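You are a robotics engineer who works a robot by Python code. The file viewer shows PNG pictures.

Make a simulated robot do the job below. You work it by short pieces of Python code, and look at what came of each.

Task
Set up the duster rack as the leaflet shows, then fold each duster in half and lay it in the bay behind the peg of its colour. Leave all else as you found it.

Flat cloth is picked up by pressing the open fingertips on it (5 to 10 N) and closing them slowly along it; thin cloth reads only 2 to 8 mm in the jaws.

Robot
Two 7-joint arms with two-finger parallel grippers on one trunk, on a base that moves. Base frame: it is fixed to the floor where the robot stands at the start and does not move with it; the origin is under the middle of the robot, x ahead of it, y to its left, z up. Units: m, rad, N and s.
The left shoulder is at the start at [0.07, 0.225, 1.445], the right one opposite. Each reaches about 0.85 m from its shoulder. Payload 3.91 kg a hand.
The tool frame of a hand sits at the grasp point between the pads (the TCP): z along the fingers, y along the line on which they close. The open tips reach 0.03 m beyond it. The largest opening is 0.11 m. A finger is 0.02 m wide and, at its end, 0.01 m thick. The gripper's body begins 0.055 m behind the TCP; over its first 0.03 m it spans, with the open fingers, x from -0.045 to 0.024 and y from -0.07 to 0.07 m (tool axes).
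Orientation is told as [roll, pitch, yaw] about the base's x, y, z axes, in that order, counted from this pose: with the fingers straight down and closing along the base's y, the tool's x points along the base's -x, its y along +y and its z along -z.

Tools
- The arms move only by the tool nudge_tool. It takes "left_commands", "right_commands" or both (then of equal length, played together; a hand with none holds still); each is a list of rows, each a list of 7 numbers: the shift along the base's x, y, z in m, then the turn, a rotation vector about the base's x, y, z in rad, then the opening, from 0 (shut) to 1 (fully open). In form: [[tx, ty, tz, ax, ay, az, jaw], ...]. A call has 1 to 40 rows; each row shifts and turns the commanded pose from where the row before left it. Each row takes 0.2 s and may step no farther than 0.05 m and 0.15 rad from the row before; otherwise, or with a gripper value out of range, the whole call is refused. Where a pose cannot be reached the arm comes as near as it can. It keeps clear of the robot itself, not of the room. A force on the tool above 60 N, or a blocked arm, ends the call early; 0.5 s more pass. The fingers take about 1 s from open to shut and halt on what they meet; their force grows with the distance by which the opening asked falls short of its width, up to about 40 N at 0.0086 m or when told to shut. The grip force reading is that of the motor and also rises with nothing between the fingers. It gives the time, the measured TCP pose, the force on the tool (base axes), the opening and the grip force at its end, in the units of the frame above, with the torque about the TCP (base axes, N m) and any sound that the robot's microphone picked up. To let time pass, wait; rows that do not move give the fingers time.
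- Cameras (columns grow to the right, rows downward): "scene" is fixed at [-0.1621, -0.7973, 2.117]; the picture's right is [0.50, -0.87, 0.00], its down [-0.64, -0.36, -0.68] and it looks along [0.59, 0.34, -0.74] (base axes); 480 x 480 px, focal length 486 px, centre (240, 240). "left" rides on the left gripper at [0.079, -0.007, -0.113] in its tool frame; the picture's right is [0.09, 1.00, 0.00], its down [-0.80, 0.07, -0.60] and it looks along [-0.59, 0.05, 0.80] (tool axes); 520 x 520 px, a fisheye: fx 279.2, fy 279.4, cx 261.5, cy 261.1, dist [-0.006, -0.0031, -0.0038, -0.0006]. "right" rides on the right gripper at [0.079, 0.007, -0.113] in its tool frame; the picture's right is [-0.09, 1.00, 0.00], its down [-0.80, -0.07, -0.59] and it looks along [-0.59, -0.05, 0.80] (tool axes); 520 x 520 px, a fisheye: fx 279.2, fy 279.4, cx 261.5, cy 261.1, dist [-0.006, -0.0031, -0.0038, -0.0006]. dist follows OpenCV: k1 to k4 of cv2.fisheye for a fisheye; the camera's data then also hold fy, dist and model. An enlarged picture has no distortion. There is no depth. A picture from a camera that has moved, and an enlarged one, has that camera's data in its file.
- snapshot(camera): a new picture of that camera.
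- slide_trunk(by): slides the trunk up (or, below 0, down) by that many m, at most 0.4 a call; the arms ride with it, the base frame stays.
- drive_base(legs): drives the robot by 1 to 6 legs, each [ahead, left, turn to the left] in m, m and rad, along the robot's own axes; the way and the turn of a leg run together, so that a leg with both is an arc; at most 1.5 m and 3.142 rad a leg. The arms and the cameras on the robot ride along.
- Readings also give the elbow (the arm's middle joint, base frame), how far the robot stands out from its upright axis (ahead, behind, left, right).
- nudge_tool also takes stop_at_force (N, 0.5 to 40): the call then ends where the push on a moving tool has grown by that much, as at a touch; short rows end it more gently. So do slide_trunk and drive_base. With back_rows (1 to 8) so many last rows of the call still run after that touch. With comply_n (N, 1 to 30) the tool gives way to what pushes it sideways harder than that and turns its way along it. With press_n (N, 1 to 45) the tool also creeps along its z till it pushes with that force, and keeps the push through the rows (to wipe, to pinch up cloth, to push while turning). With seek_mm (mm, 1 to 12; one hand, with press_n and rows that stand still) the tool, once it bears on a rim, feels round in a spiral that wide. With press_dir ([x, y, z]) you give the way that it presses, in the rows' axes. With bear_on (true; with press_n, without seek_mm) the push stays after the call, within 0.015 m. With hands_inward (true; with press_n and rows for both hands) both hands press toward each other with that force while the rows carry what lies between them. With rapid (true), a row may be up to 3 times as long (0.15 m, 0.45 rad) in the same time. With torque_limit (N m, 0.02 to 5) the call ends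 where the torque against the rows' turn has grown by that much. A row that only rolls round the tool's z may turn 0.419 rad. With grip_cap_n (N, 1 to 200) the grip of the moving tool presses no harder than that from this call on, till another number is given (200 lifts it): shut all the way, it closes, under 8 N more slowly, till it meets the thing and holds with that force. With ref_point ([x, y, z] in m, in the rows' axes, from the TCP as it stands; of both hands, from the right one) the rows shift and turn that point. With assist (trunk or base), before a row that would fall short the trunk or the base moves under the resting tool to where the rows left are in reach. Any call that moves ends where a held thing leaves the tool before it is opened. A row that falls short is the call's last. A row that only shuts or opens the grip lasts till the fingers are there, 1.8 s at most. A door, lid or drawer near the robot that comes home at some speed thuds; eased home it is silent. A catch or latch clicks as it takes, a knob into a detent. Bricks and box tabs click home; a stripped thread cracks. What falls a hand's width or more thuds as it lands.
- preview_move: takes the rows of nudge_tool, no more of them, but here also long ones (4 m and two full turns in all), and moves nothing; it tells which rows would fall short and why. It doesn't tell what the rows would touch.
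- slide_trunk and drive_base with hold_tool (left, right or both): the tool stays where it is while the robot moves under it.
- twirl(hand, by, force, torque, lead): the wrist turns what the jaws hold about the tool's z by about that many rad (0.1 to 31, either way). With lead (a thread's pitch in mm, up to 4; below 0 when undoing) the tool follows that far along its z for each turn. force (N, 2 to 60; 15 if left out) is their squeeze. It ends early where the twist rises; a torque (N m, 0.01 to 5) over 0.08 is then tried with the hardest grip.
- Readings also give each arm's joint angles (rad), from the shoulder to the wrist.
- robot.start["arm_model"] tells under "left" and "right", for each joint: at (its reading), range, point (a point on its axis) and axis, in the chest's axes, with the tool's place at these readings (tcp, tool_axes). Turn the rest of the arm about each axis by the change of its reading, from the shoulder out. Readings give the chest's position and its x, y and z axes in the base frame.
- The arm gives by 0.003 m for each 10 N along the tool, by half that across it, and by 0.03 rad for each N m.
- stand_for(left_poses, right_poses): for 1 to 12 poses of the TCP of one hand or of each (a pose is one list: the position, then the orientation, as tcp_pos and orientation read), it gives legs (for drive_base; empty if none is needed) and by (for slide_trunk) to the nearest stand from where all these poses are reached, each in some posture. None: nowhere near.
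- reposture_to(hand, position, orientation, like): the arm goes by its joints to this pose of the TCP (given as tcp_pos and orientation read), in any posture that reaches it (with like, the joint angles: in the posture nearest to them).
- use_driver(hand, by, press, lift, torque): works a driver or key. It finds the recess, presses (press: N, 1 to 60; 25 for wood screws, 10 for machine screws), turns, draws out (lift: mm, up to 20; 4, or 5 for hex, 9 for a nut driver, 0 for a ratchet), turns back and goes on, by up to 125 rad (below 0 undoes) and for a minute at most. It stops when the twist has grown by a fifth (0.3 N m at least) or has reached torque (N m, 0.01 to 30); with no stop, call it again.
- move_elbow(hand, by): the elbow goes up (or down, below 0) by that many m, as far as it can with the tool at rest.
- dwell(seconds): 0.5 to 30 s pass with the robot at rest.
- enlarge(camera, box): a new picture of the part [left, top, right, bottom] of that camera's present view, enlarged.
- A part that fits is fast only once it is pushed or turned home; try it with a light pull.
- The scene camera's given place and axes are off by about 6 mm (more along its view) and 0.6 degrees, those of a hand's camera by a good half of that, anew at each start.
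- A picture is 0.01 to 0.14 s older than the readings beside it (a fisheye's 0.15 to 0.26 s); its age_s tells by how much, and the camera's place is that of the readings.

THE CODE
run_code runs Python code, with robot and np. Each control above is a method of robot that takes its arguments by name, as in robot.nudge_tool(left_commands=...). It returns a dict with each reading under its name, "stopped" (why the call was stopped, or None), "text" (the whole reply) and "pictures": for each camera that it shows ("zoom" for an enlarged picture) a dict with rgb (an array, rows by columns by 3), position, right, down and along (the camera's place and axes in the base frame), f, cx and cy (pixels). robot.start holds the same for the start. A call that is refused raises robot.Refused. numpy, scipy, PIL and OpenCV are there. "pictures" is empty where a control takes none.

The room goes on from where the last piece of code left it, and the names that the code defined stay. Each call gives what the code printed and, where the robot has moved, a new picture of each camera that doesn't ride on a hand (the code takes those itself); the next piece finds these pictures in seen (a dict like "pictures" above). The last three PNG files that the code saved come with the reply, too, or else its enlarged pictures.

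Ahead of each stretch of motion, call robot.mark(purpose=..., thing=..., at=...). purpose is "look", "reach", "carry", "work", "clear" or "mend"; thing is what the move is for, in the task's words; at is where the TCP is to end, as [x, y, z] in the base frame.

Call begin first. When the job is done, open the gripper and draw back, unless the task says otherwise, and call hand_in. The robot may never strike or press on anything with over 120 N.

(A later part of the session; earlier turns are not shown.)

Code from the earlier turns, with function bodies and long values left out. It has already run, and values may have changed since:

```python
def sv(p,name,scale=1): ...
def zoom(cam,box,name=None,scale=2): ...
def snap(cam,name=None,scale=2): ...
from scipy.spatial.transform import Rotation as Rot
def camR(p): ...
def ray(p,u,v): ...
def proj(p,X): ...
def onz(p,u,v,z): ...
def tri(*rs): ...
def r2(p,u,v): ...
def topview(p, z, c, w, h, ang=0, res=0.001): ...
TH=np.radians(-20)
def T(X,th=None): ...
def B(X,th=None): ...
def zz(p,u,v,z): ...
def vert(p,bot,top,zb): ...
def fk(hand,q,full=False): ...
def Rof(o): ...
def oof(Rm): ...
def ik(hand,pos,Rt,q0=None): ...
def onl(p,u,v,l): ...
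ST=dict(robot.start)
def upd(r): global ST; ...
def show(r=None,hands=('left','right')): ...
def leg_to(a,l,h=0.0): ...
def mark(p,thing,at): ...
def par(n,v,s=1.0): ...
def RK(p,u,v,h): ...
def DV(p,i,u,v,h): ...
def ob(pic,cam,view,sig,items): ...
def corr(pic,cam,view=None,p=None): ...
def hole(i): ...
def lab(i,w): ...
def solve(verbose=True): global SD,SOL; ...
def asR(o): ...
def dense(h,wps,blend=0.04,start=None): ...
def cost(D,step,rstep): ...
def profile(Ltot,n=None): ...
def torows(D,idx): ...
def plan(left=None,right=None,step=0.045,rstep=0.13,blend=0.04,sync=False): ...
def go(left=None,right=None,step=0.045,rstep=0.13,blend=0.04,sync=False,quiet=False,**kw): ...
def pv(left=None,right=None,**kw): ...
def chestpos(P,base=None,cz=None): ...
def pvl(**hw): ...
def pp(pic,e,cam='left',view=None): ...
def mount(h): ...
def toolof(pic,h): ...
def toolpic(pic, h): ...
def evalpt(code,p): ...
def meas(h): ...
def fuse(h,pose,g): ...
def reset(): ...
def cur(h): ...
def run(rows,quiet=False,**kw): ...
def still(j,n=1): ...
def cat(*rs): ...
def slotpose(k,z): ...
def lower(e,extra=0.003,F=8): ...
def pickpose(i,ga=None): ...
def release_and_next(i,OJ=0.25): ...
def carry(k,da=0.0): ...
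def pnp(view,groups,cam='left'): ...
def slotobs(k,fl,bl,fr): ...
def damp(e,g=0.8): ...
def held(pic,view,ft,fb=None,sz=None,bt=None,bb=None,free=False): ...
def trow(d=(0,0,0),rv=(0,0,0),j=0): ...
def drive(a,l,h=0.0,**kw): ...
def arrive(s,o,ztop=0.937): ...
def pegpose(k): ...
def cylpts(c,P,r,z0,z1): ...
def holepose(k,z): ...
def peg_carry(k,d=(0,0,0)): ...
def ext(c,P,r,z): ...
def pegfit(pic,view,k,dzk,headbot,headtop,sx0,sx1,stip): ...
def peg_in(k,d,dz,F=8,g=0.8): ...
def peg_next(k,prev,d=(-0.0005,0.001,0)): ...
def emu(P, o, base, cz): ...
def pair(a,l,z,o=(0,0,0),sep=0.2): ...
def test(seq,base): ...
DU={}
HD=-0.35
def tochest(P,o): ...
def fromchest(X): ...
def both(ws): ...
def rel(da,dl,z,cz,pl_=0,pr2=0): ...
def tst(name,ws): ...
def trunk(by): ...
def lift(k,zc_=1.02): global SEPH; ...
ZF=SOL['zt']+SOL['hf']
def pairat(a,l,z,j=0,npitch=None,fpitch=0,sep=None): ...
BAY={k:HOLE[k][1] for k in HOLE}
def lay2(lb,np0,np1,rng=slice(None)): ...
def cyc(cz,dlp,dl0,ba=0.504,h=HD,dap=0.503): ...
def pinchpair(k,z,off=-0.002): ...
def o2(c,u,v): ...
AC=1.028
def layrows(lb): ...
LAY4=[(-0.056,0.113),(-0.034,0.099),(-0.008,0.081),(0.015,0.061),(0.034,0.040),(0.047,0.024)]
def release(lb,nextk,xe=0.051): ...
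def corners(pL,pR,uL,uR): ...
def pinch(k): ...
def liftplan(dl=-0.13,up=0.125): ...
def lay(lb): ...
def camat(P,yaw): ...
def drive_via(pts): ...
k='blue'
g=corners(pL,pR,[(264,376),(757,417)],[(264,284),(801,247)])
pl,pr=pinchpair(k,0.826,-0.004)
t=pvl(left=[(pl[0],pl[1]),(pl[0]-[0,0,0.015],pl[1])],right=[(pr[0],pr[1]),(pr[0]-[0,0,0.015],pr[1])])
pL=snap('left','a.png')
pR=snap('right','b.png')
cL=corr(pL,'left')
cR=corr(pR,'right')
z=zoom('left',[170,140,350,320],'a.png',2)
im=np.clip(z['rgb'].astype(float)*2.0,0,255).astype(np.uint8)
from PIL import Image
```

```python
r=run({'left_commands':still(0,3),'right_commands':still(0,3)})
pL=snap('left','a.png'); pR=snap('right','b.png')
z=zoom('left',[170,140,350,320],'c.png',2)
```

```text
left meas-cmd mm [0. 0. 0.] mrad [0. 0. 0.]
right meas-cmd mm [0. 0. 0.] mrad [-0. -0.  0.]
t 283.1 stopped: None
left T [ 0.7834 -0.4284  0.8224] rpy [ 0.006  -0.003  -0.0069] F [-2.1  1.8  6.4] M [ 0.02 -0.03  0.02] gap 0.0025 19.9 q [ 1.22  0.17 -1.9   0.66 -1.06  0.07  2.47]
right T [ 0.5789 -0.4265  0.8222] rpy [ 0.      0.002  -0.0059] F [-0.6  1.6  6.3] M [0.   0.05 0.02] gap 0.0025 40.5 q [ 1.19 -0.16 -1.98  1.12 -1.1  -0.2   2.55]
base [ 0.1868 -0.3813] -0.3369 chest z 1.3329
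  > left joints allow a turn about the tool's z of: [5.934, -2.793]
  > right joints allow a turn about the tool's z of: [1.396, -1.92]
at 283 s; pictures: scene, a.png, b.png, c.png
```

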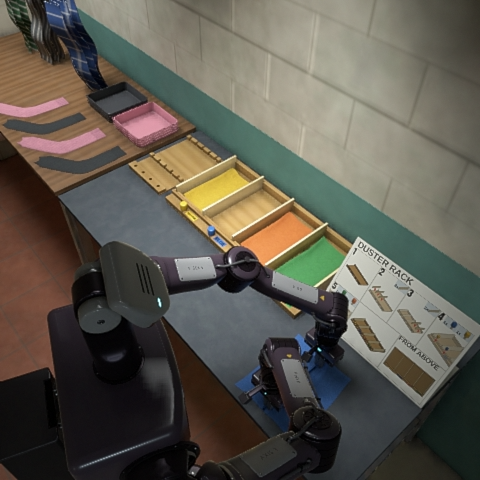

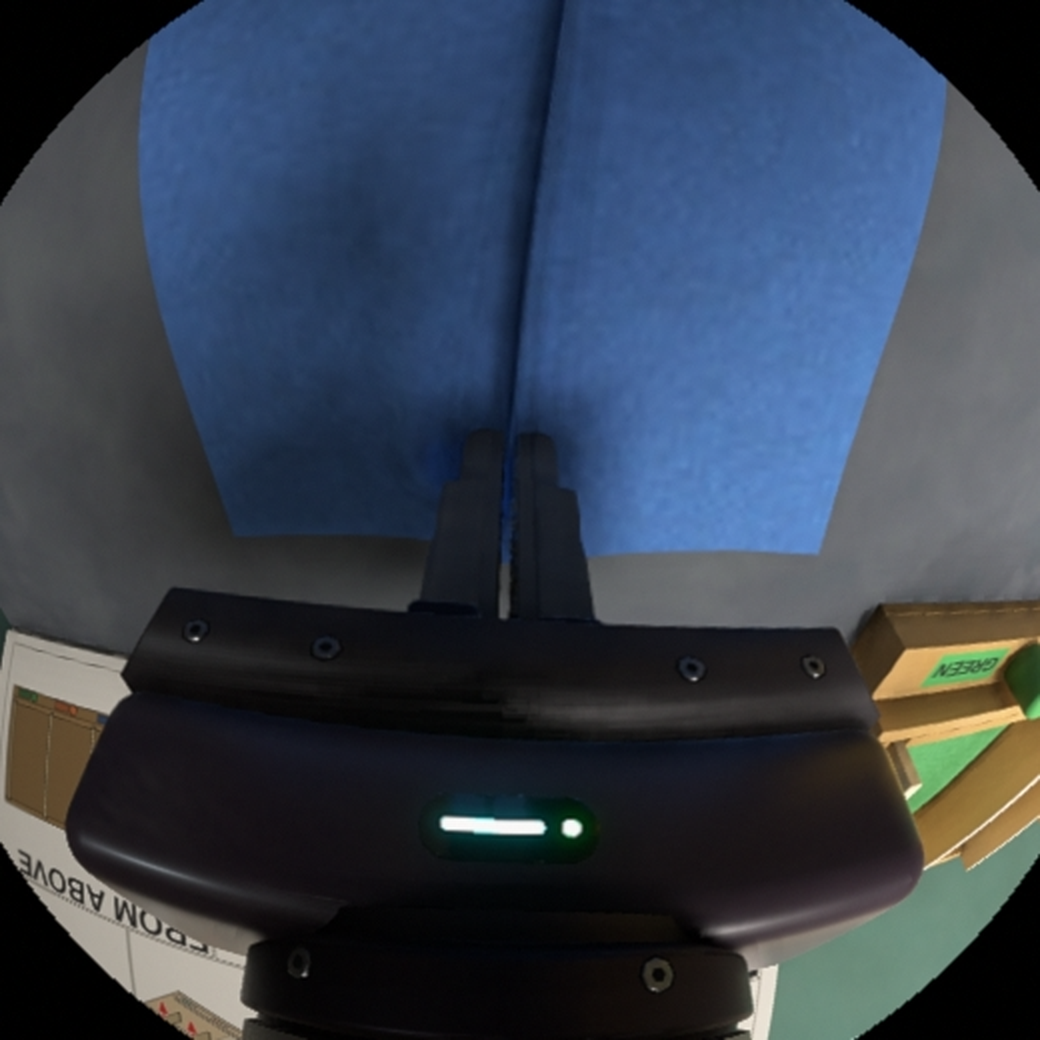

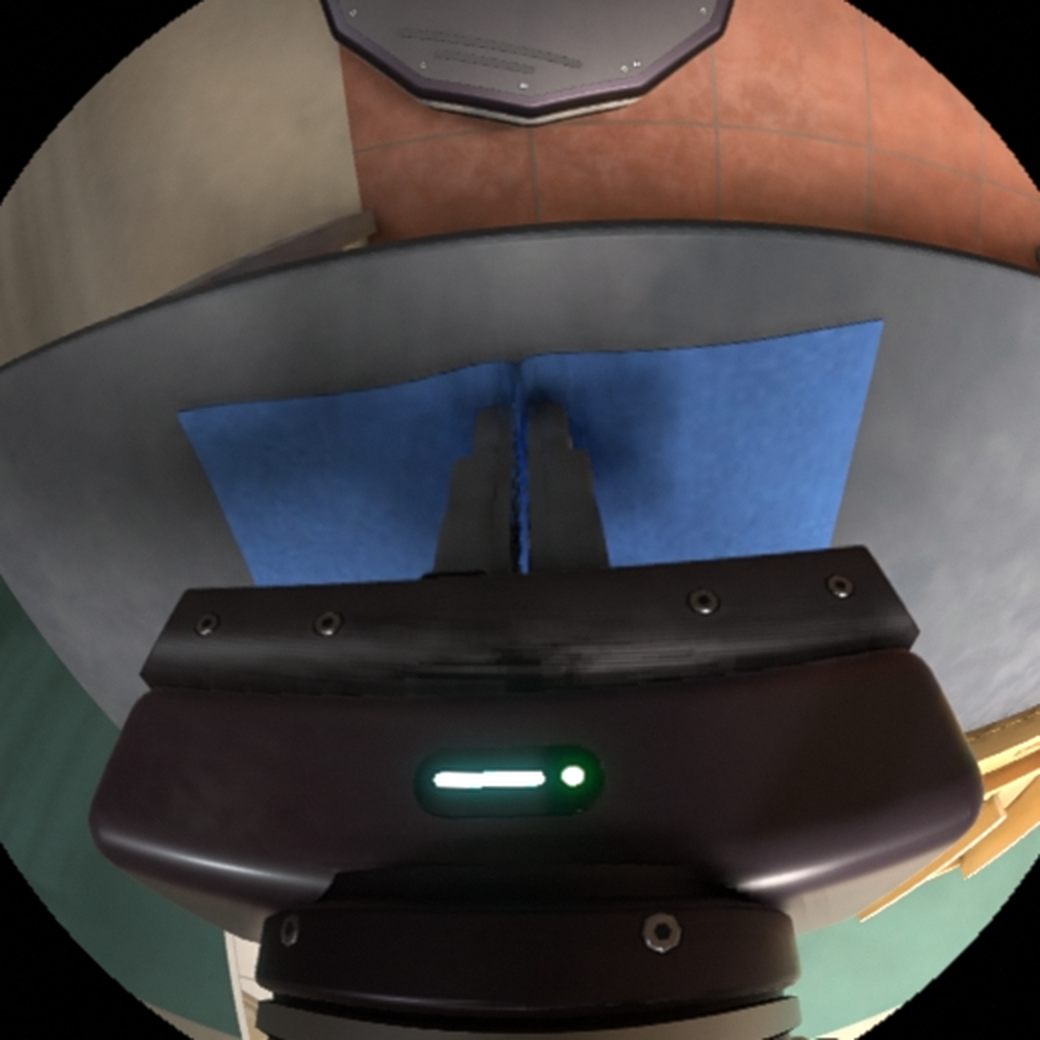

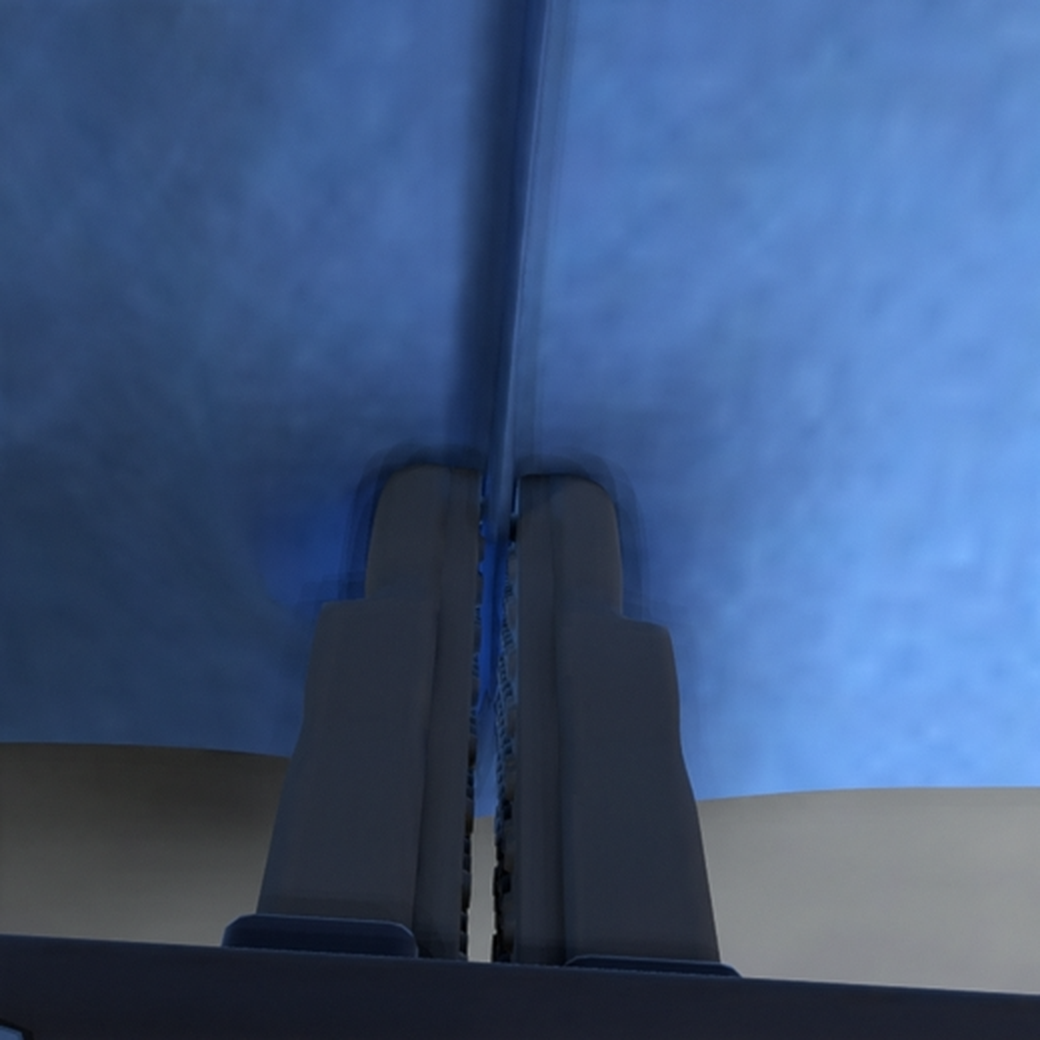

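```python
SEPH=float(np.linalg.norm(meas('left')[0]-meas('right')[0]))-0.003; print(SEPH)
def liftplan(dl=-0.13,up=0.11,z=1.028):
    b=T([*ST['robot x, y, heading'][:2],0])
    L,Rr=cur('left'),cur('right')
    u=((L[0]+[0,0,up],L[1],0),(Rr[0]+[0,0,up],Rr[1],0))
    e=pairat(b[0]+0.523,b[1]+dl,z)
    return plan(**both([u,e]),step=0.022,sync=True,blend=0.05),e
rows,e=liftplan(-0.128); t=robot.preview_move(**rows)['text']; assert 'every row' in t,t
mark('work','blue duster',e[0][0])
r=run(rows)
pL=snap('left','a.png'); pR=snap('right','b.png')
z=zoom('scene',[240,280,400,440],'c.png',2)
lb=BAY[k]
base=(0.500,lb+0.075,HD); cz=ST['chest position'][2]
ws=[pairat(AC,lb-0.055,1.024),pairat(AC,lb-0.06,0.985),pairat(AC,lb-0.071,ZF+0.03+0.128)]+[pairat(AC,lb+x,ZF+0.03+hh) for x,hh in LAY4]+[pairat(AC,lb+0.051,0.90)]
print(pvl(left=[emu(w[0][0],w[0][1],base,cz) for w in ws],right=[emu(w[1][0],w[1][1],base,cz) for w in ws]))
```

```text
0.20148271320578678
left meas-cmd mm [-0.1 -0.9 -3.1] mrad [-7.  8. -3.]
right meas-cmd mm [ 0.5 -0.8 -3.9] mrad [ 2. -3.  2.]
t 286.6 stopped: None
left T [ 0.8105 -0.5102  1.0249] rpy [-0.007   0.008  -0.0029] F [-0.   0.3  0.2] M [-0.01  0.03  0.03] gap 0.0024 20.5 q [ 1.61  0.02 -1.94  0.64 -1.36  0.32  2.56]
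right T [ 0.6095 -0.5101  1.0241] rpy [ 0.002  -0.003   0.0021] F [-0.6  1.1 -0.6] M [ 0.03 -0.01  0.02] gap 0.0025 39.9 q [ 1.72  0.12 -1.9   1.59 -1.26  0.14  2.7 ]
base [ 0.1868 -0.3813] -0.3369 chest z 1.3336
  > left joints allow a turn about the tool's z of: [5.934, -0.524]
  > right joints allow a turn about the tool's z of: [0.349, -6.109]
every row is in reach
at 287 s; pictures: scene, a.png, b.png, c.png
```

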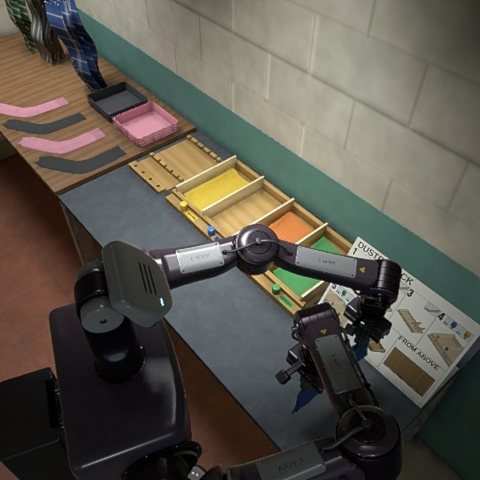

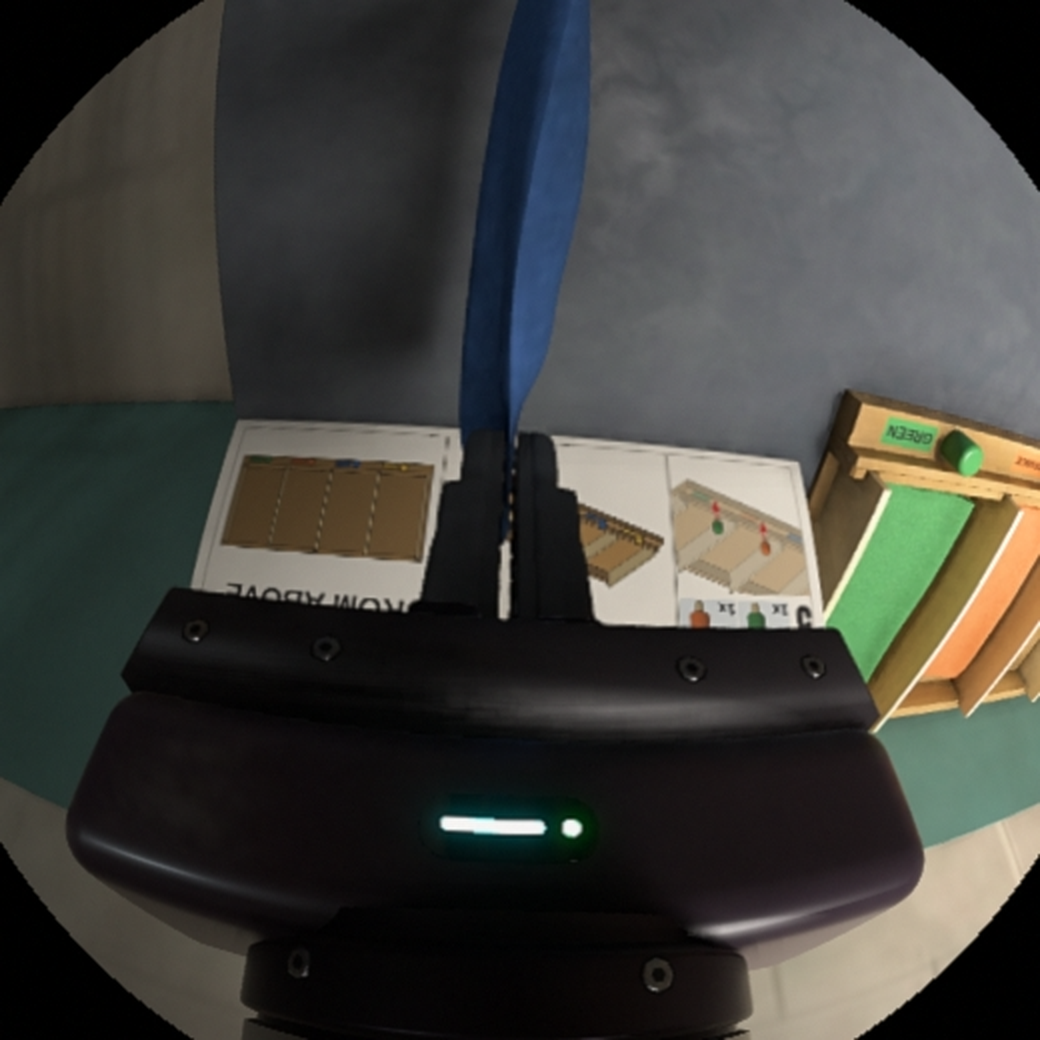

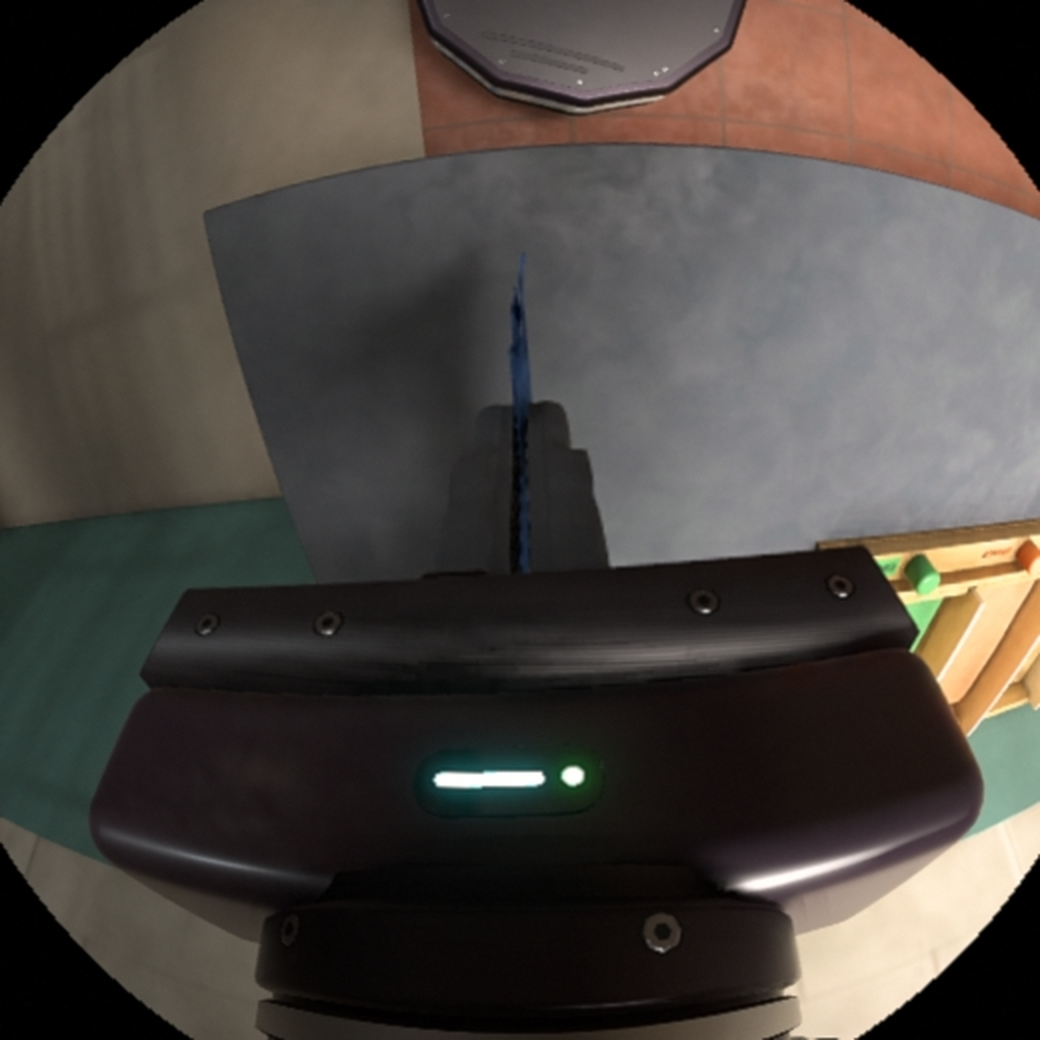

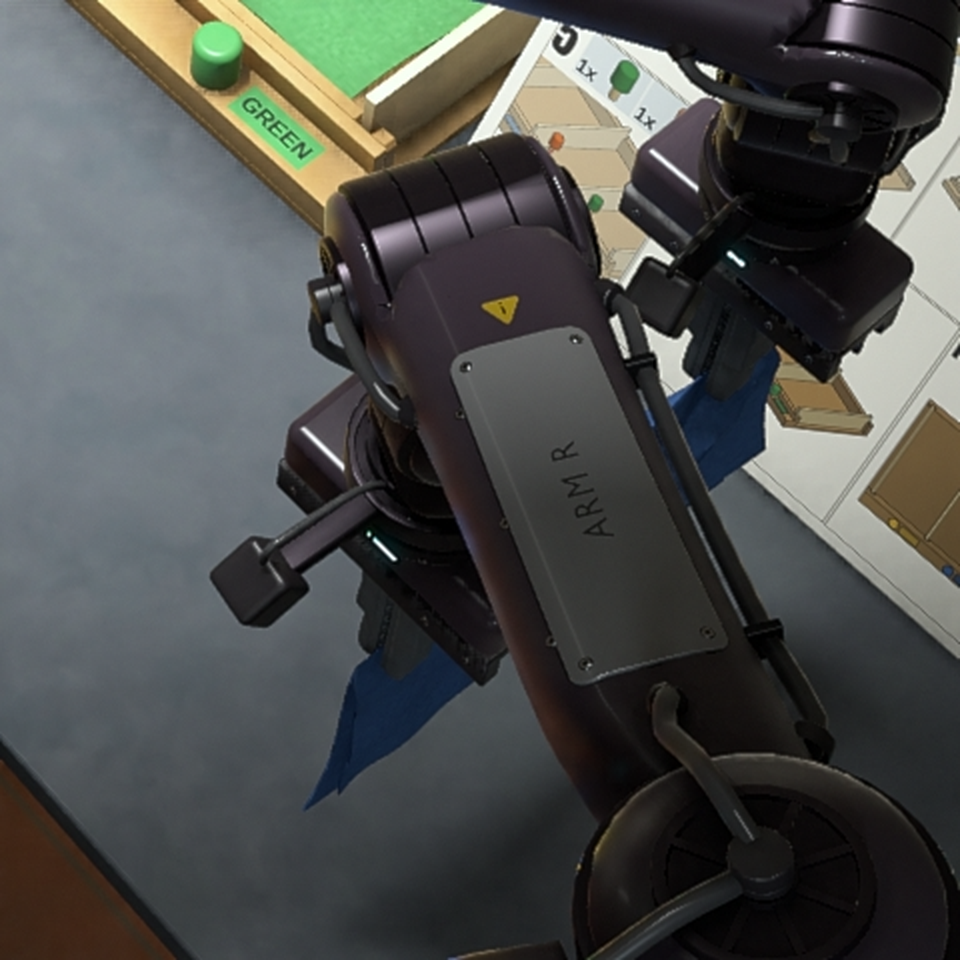

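```python
zc=corr(z,'scene')
for (u,v) in [(303,810),(338,790),(764,450),(779,352),(355,672),(400,678),(735,398)]:
    print((u,v),onl(zc,u/2,v/2,-0.510))
mark('carry','blue duster',pairat(AC,lb-0.052,1.025)[0][0])
r=drive_via([(0.24,-0.11,-0.343),(0.503,lb+0.076,HD)])
pL=snap('left','a.png'); pR=snap('right','b.png')
z=zoom('scene',[150,130,310,290],'c.png',2)
```

```text
(303, 810) [ 0.5678 -0.51    0.8954]
(338, 790) [ 0.5909 -0.51    0.8812]
(764, 450) [ 0.8965 -0.51    0.8251]
(779, 352) [ 0.8693 -0.51    0.9462]
(355, 672) [ 0.5839 -0.51    1.0056]
(400, 678) [ 0.6181 -0.51    0.9533]
(735, 398) [ 0.8409 -0.51    0.9364]
t 292.0 stopped: None
left T [1.1277 0.1288 1.0244] rpy [-0.006   0.006  -0.0139] F [ 0.3  0.3 -0.5] M [ 0.    0.   -0.04] gap 0.0024 20.6 q [ 1.6   0.02 -1.94  0.64 -1.36  0.32  2.56]
right T [0.9278 0.1331 1.0232] rpy [-0.001  -0.001  -0.0059] F [ 0.6 -0.2 -0.1] M [0.07 0.01 0.04] gap 0.0025 39.4 q [ 1.72  0.12 -1.9   1.59 -1.26  0.14  2.7 ]
base [0.5034 0.2603] -0.3439 chest z 1.3329
at 293 s; pictures: scene, a.png, b.png, c.png
```

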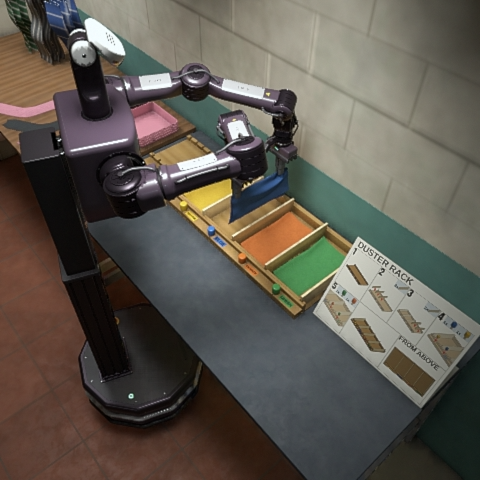

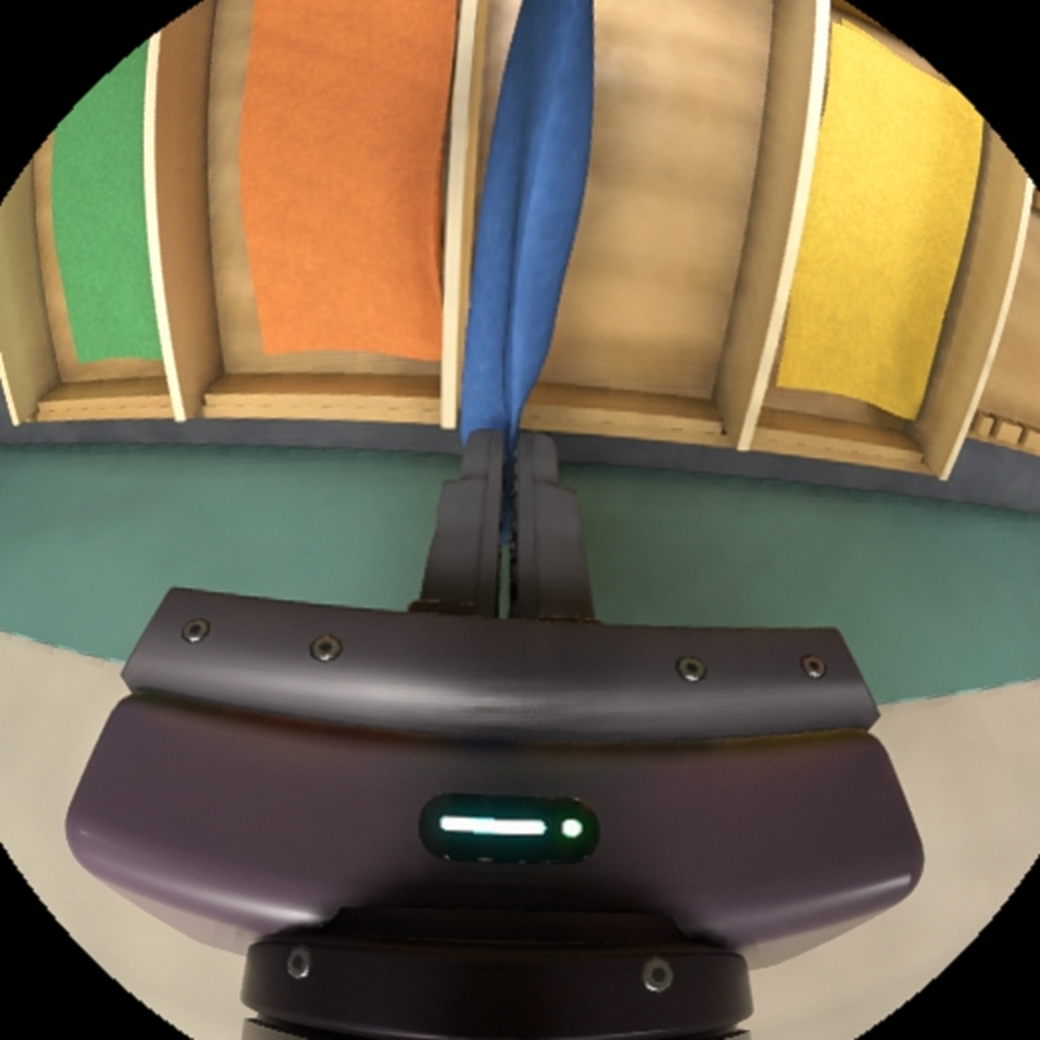

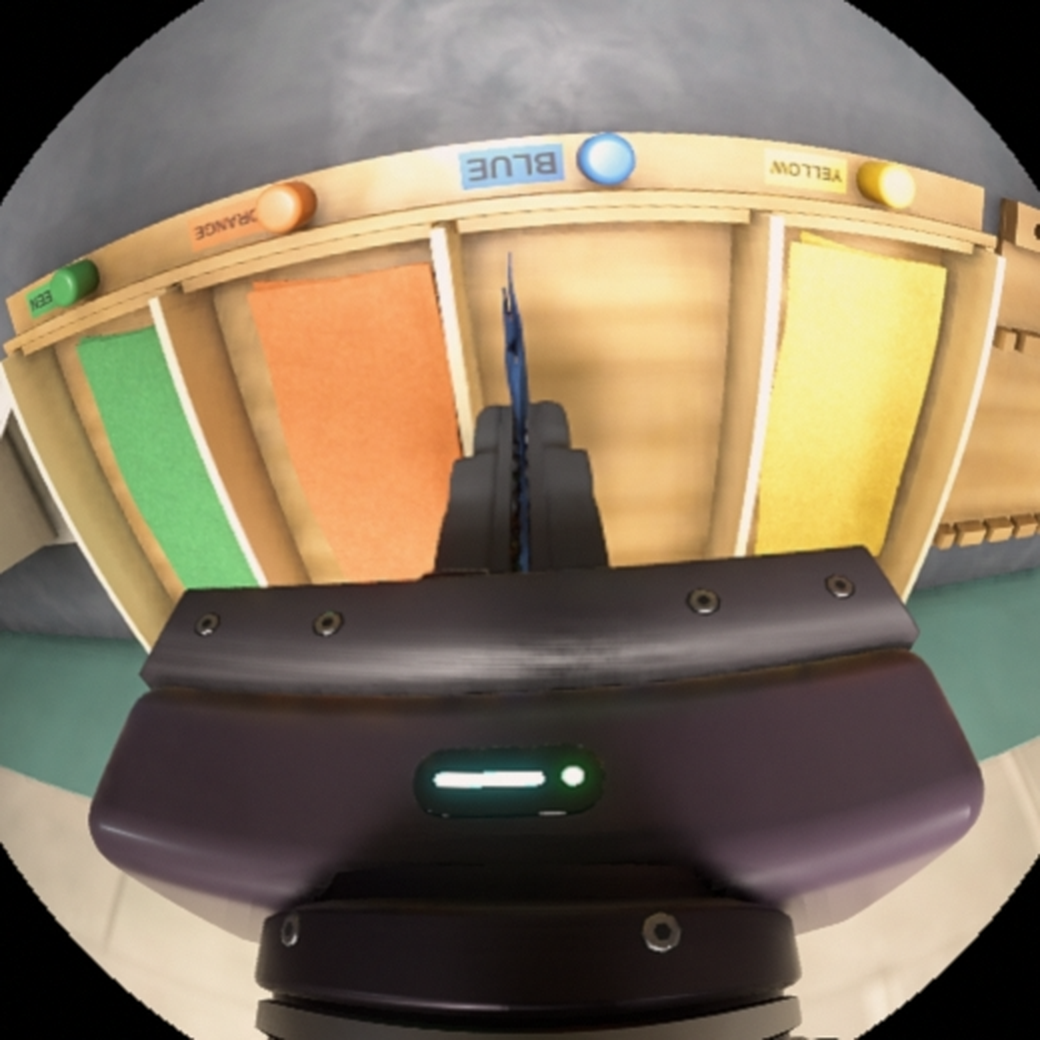

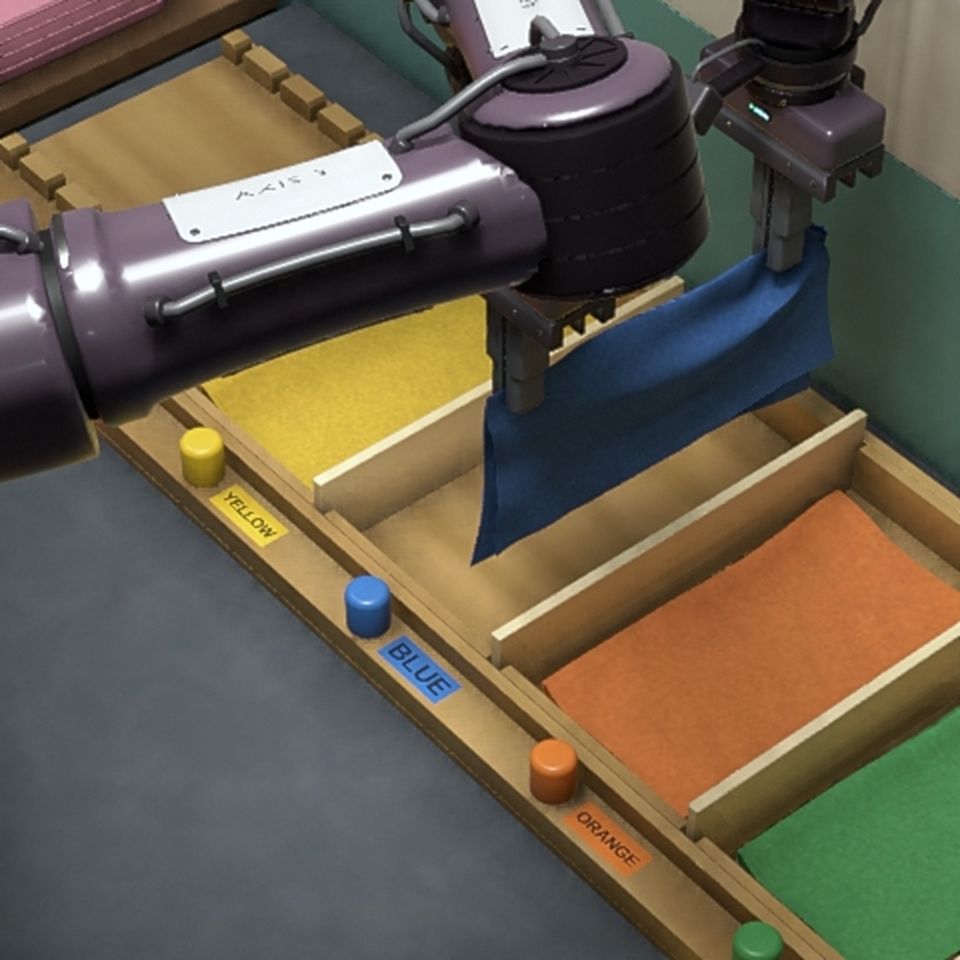

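```python
zc=corr(z,'scene'); cL=corr(pL,'left'); cR=corr(pR,'right')
for (u,v) in [(471,565),(497,554),(810,386),(833,355),(524,410),(785,268)]:
    print((u,v),onl(zc,u/2,v/2,0.131))
def tr(a,b):
    (p,uv),(q,uw)=a,b
    o1,d1=ray(p,uv[0]/2,uv[1]/2); o2,d2=ray(q,uw[0]/2,uw[1]/2)
    A=np.array([d1,-d2]).T; s=np.linalg.lstsq(A,o2-o1,rcond=None)[0]
    return T((o1+s[0]*d1+o2+s[1]*d2)/2), np.linalg.norm(o1+s[0]*d1-o2-s[1]*d2)
print(tr((zc,(471,565)),(cR,(510,252))),tr((zc,(497,554)),(cR,(502,287))),tr((zc,(833,355)),(cL,(461,440))))
```

```text
(471, 565) [0.8896 0.131  0.8852]
(497, 554) [0.9097 0.131  0.8815]
(810, 386) [1.1709 0.131  0.8652]
(833, 355) [1.1896 0.131  0.881 ]
(524, 410) [0.93   0.131  0.9856]
(785, 268) [1.1374 0.131  0.9804]
(array([0.8902, 0.1299, 0.886 ]), np.float64(0.002347349146779138)) (array([0.9057, 0.1248, 0.8893]), np.float64(0.0018854447462516384)) (array([1.1639, 0.1075, 0.9119]), np.float64(0.0014150499257029477))
at 293 s; pictures: none, as the robot has not moved
```

```python
AC=1.031
r1=plan(**both([pairat(AC,lb-0.052,0.975),pairat(AC,lb-0.067,ZF+0.03+0.128)]),step=0.018,sync=True,blend=0.012)
t=robot.preview_move(**r1)['text']; assert 'every row' in t,t
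mark('carry','blue duster',pairat(AC,lb+0.049,ZF+0.03+0.024)[0][0])
r=run(r1); assert not r['stopped']
r2_=plan(**both([pairat(AC,lb+x,ZF+0.03+hh) for x,hh in [(-0.054,0.114),(-0.033,0.099),(-0.008,0.081),(0.015,0.061),(0.034,0.040),(0.049,0.024)]]),step=0.012,sync=True,blend=0.01)
t=robot.preview_move(**r2_)['text']; assert 'every row' in t,t
run(r2_)
pL=snap('left','a.png'); pR=snap('right','b.png')
z=zoom('scene',[170,150,310,290],'c.png',2)
```

```text
left meas-cmd mm [ 0.8 -0.9 -0.7] mrad [-2.  1.  4.]
right meas-cmd mm [ 1.1 -3.1  0.8] mrad [ 1. -1.  3.]
t 294.9 stopped: None
left T [1.1326 0.113  0.9582] rpy [-0.002   0.001   0.0041] F [-1.5 -0.5 -0.3] M [-0.01  0.05  0.  ] gap 0.0024 19.9 q [ 1.44 -0.22 -2.3   0.26 -1.2   0.62  2.58]
right T [0.9314 0.1107 0.9597] rpy [ 0.001  -0.001   0.0031] F [ 1.6  0.6 -0.4] M [-0.01 -0.04 -0.04] gap 0.0025 40.1 q [ 1.61  0.13 -1.98  1.52 -1.17  0.05  2.61]
base [0.5035 0.2603] -0.3439 chest z 1.3345
  > left joints allow a turn about the tool's z of: [5.934, -0.349]
  > right joints allow a turn about the tool's z of: [0.524, -5.934]
left meas-cmd mm [-1.   1.1 -0.4] mrad [ 0. -4.  4.]
right meas-cmd mm [ 0.8 -0.4  0.9] mrad [-1.  1.  3.]
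t 298.5 stopped: None
left T [1.1307 0.231  0.8545] rpy [ 0.     -0.004   0.0041] F [-0.4 -0.1 -1.1] M [-0.02 -0.03 -0.01] gap 0.0024 20.5 q [ 1.34  0.22 -2.04  0.72 -1.04  0.21  2.53]
right T [0.9311 0.2295 0.8558] rpy [-0.001   0.001   0.0031] F [ 0.3 -0.5  0.5] M [-0.01  0.04  0.  ] gap 0.0025 40.3 q [ 1.28 -0.25 -1.99  1.03 -1.13 -0.08  2.55]
base [0.5035 0.2603] -0.3439 chest z 1.334
  > left joints allow a turn about the tool's z of: [5.934, -2.618]
  > right joints allow a turn about the tool's z of: [1.047, -1.396]
at 298 s; pictures: scene, a.png, b.png, c.png
```

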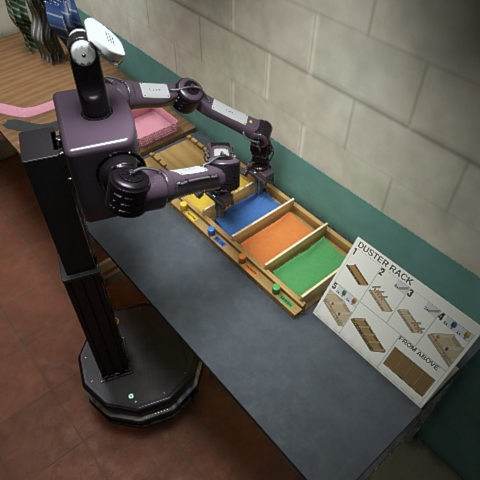

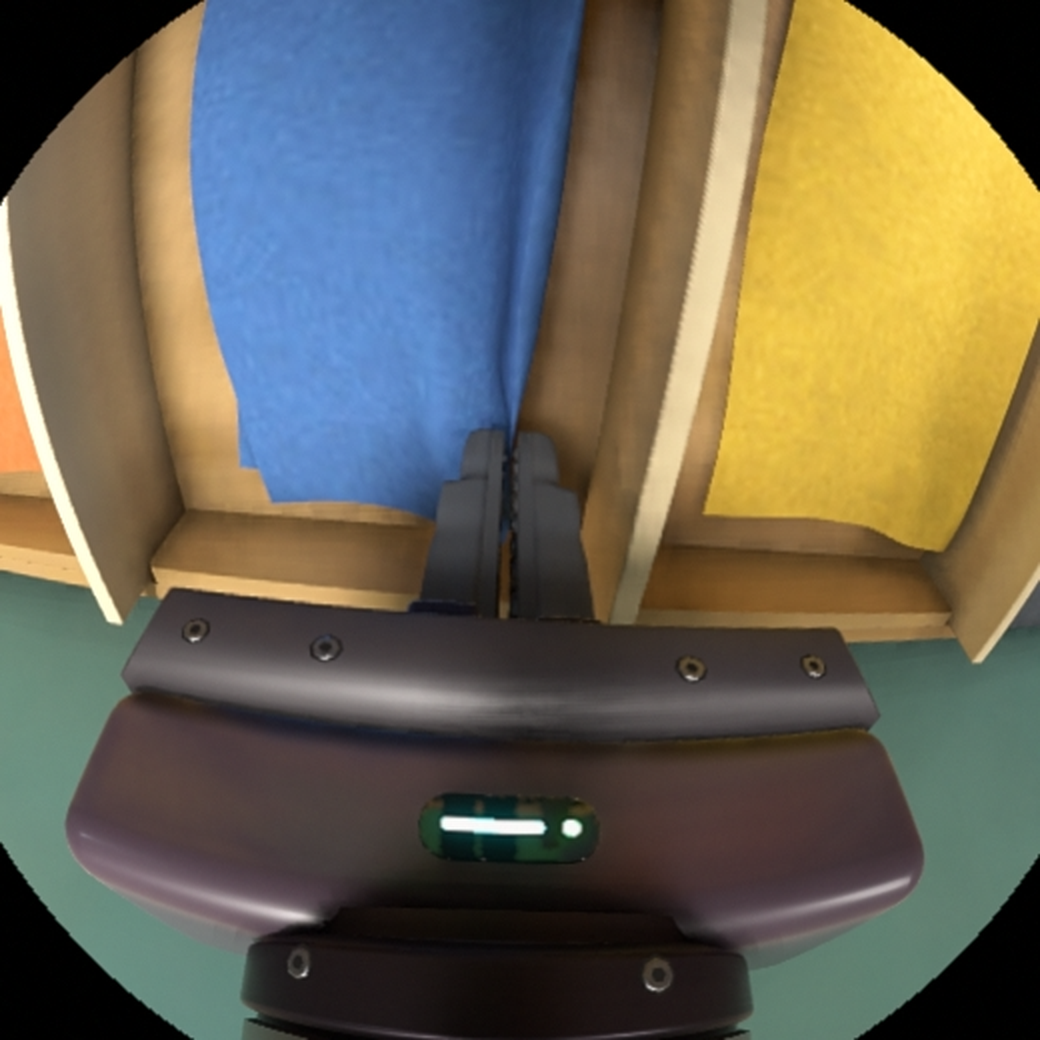

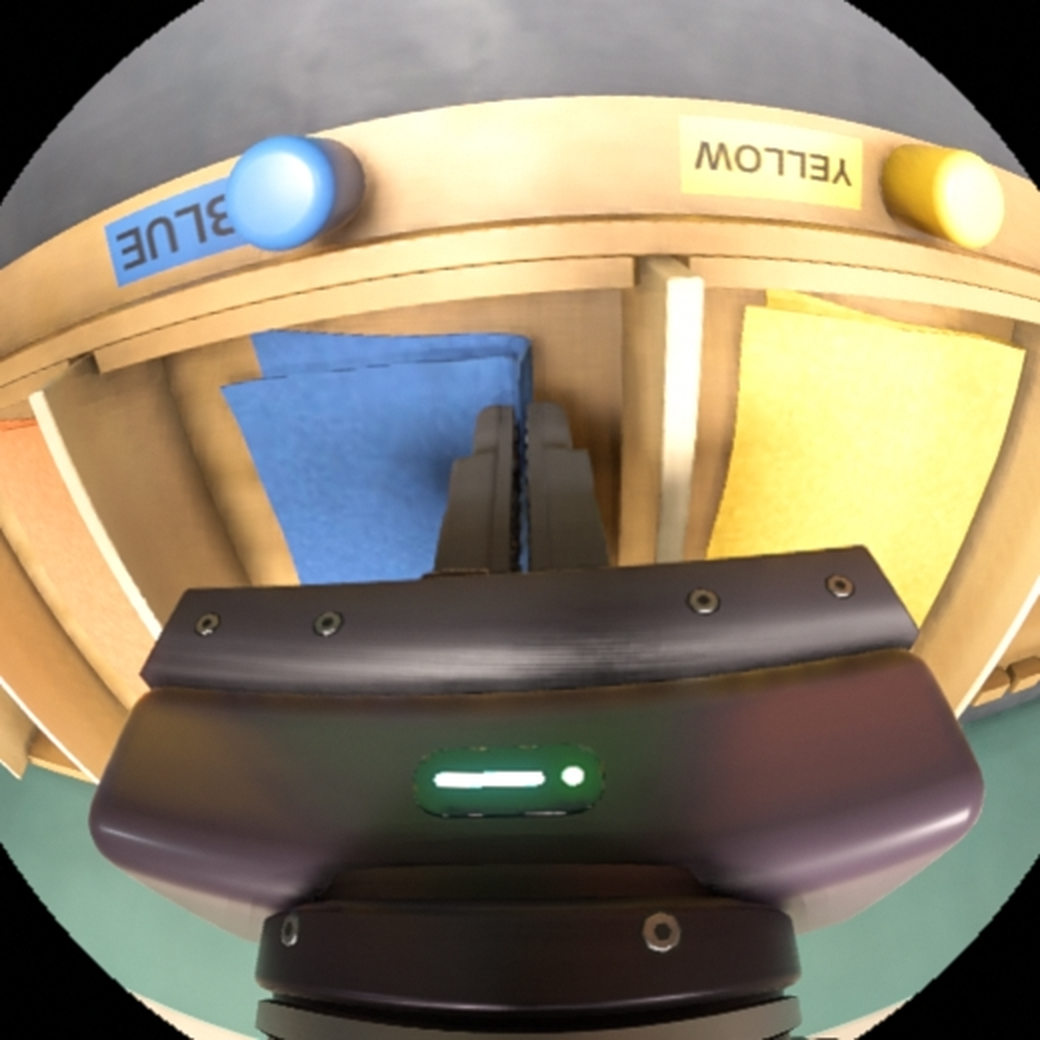

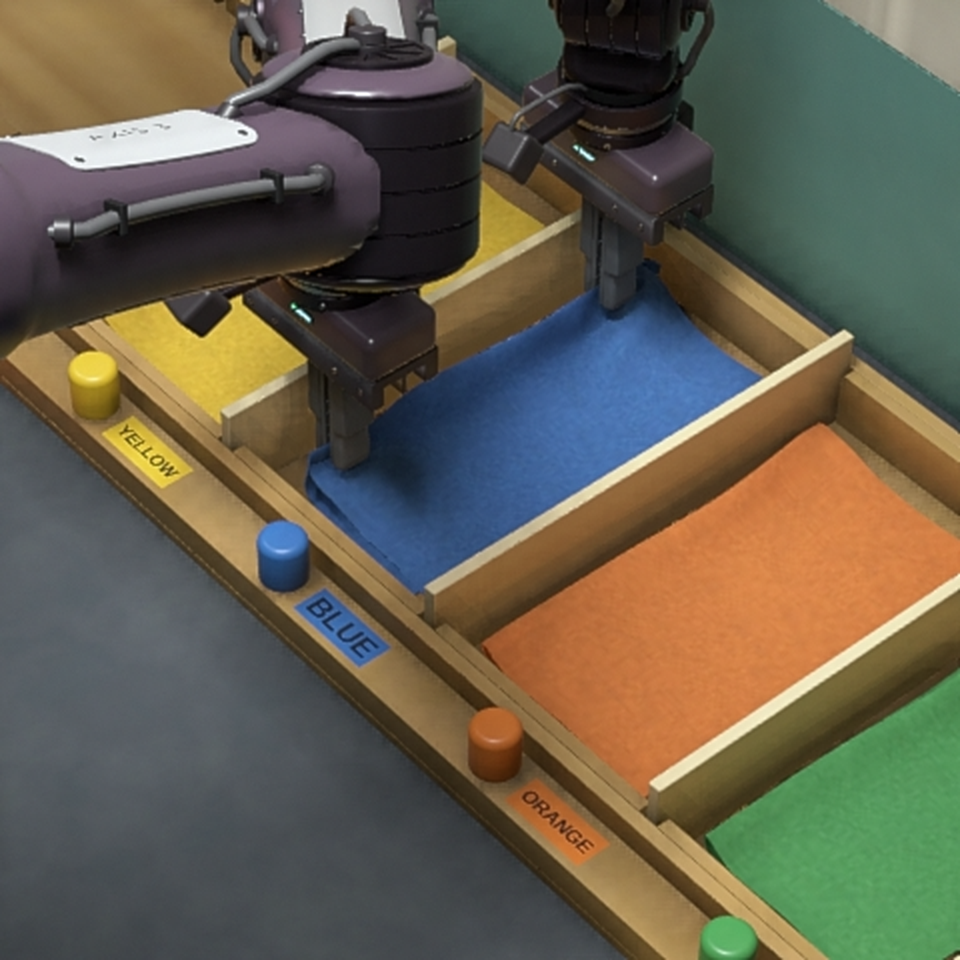

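```python
cL=corr(pL,'left'); cR=corr(pR,'right')
P=[T(onz(c_,uv[0]/2,uv[1]/2,ZF+0.002))-[0,lb,0] for c_,uv in [(cL,(241,467)),(cL,(271,502)),(cR,(249,332)),(cR,(220,386)),(cR,(747,305)),(cR,(766,290))]]
print(np.array(P)); print([np.linalg.norm(P[i]-P[i+1]) for i in (0,2,4)])
```

```text
[[ 1.1536 -0.0502  0.8029]
 [ 1.1687 -0.0399  0.8029]
 [ 0.8934 -0.0382  0.8029]
 [ 0.9104 -0.0559  0.8029]
 [ 0.8998  0.1225  0.8029]
 [ 0.8945  0.1288  0.8029]]
[np.float64(0.018281453791231375), np.float64(0.024490945208314192), np.float64(0.00819035842629697)]
at 298 s; pictures: none, as the robot has not moved
```

```python
def pairx(xf,xn,h,j=0,da=0.0):
    yw=np.arcsin((xf-xn)/SEPH); c=np.array([AC+da,lb+(xf+xn)/2,ZF+0.03+h]); d=np.array([np.cos(yw),np.sin(yw),0])*SEPH/2
    return (c+d,[0,0,yw],j),(c-d,[0,0,yw],j)
up=[pairx(x,x,hh) for x,hh in [(0.025,0.055),(-0.015,0.095),(-0.052,0.124),(-0.075,0.131)]]
dn=[pairx(*w) for w in [(-0.067,-0.067,0.114),(-0.046,-0.046,0.099),(-0.021,-0.021,0.081),(0.002,0.002,0.061),(0.020,0.024,0.040),(0.033,0.046,0.024)]]
r1=plan(**both(up),step=0.016,sync=True,blend=0.015)
t=robot.preview_move(**r1)['text']; print(t); print(pvl(**both(up+dn)))
assert 'every row' in t,t
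mark('mend','blue duster',dn[-1][0][0])
r=run(r1); assert not r['stopped']
pL=snap('left','a.png'); pR=snap('right','b.png')
z=zoom('scene',[170,150,310,290],'c.png',2)
```

```text
every row is in reach
every row is in reach
left meas-cmd mm [ 0.6 -1.3 -0.7] mrad [1. 0. 2.]
right meas-cmd mm [-0.5 -0.4  2.6] mrad [ 1. -1.  3.]
t 301.5 stopped: None
left T [1.1323 0.1046 0.9612] rpy [0.001  0.     0.0021] F [-1.8 -0.1 -0.2] M [-0.03  0.01  0.02] gap 0.0024 20.2 q [ 1.45 -0.26 -2.41  0.27 -1.15  0.72  2.66]
right T [0.9298 0.1055 0.9645] rpy [ 0.001  -0.001   0.0031] F [ 0.1  0.4 -0.8] M [-0.01 -0.06 -0.02] gap 0.0025 39.9 q [ 1.5   0.19 -1.82  1.5  -1.3  -0.06  2.53]
base [0.5035 0.2603] -0.3439 chest z 1.3327
  > left joints allow a turn about the tool's z of: [5.934, -0.349]
  > right joints allow a turn about the tool's z of: [0.524, -5.934]
at 302 s; pictures: scene, a.png, b.png, c.png
```

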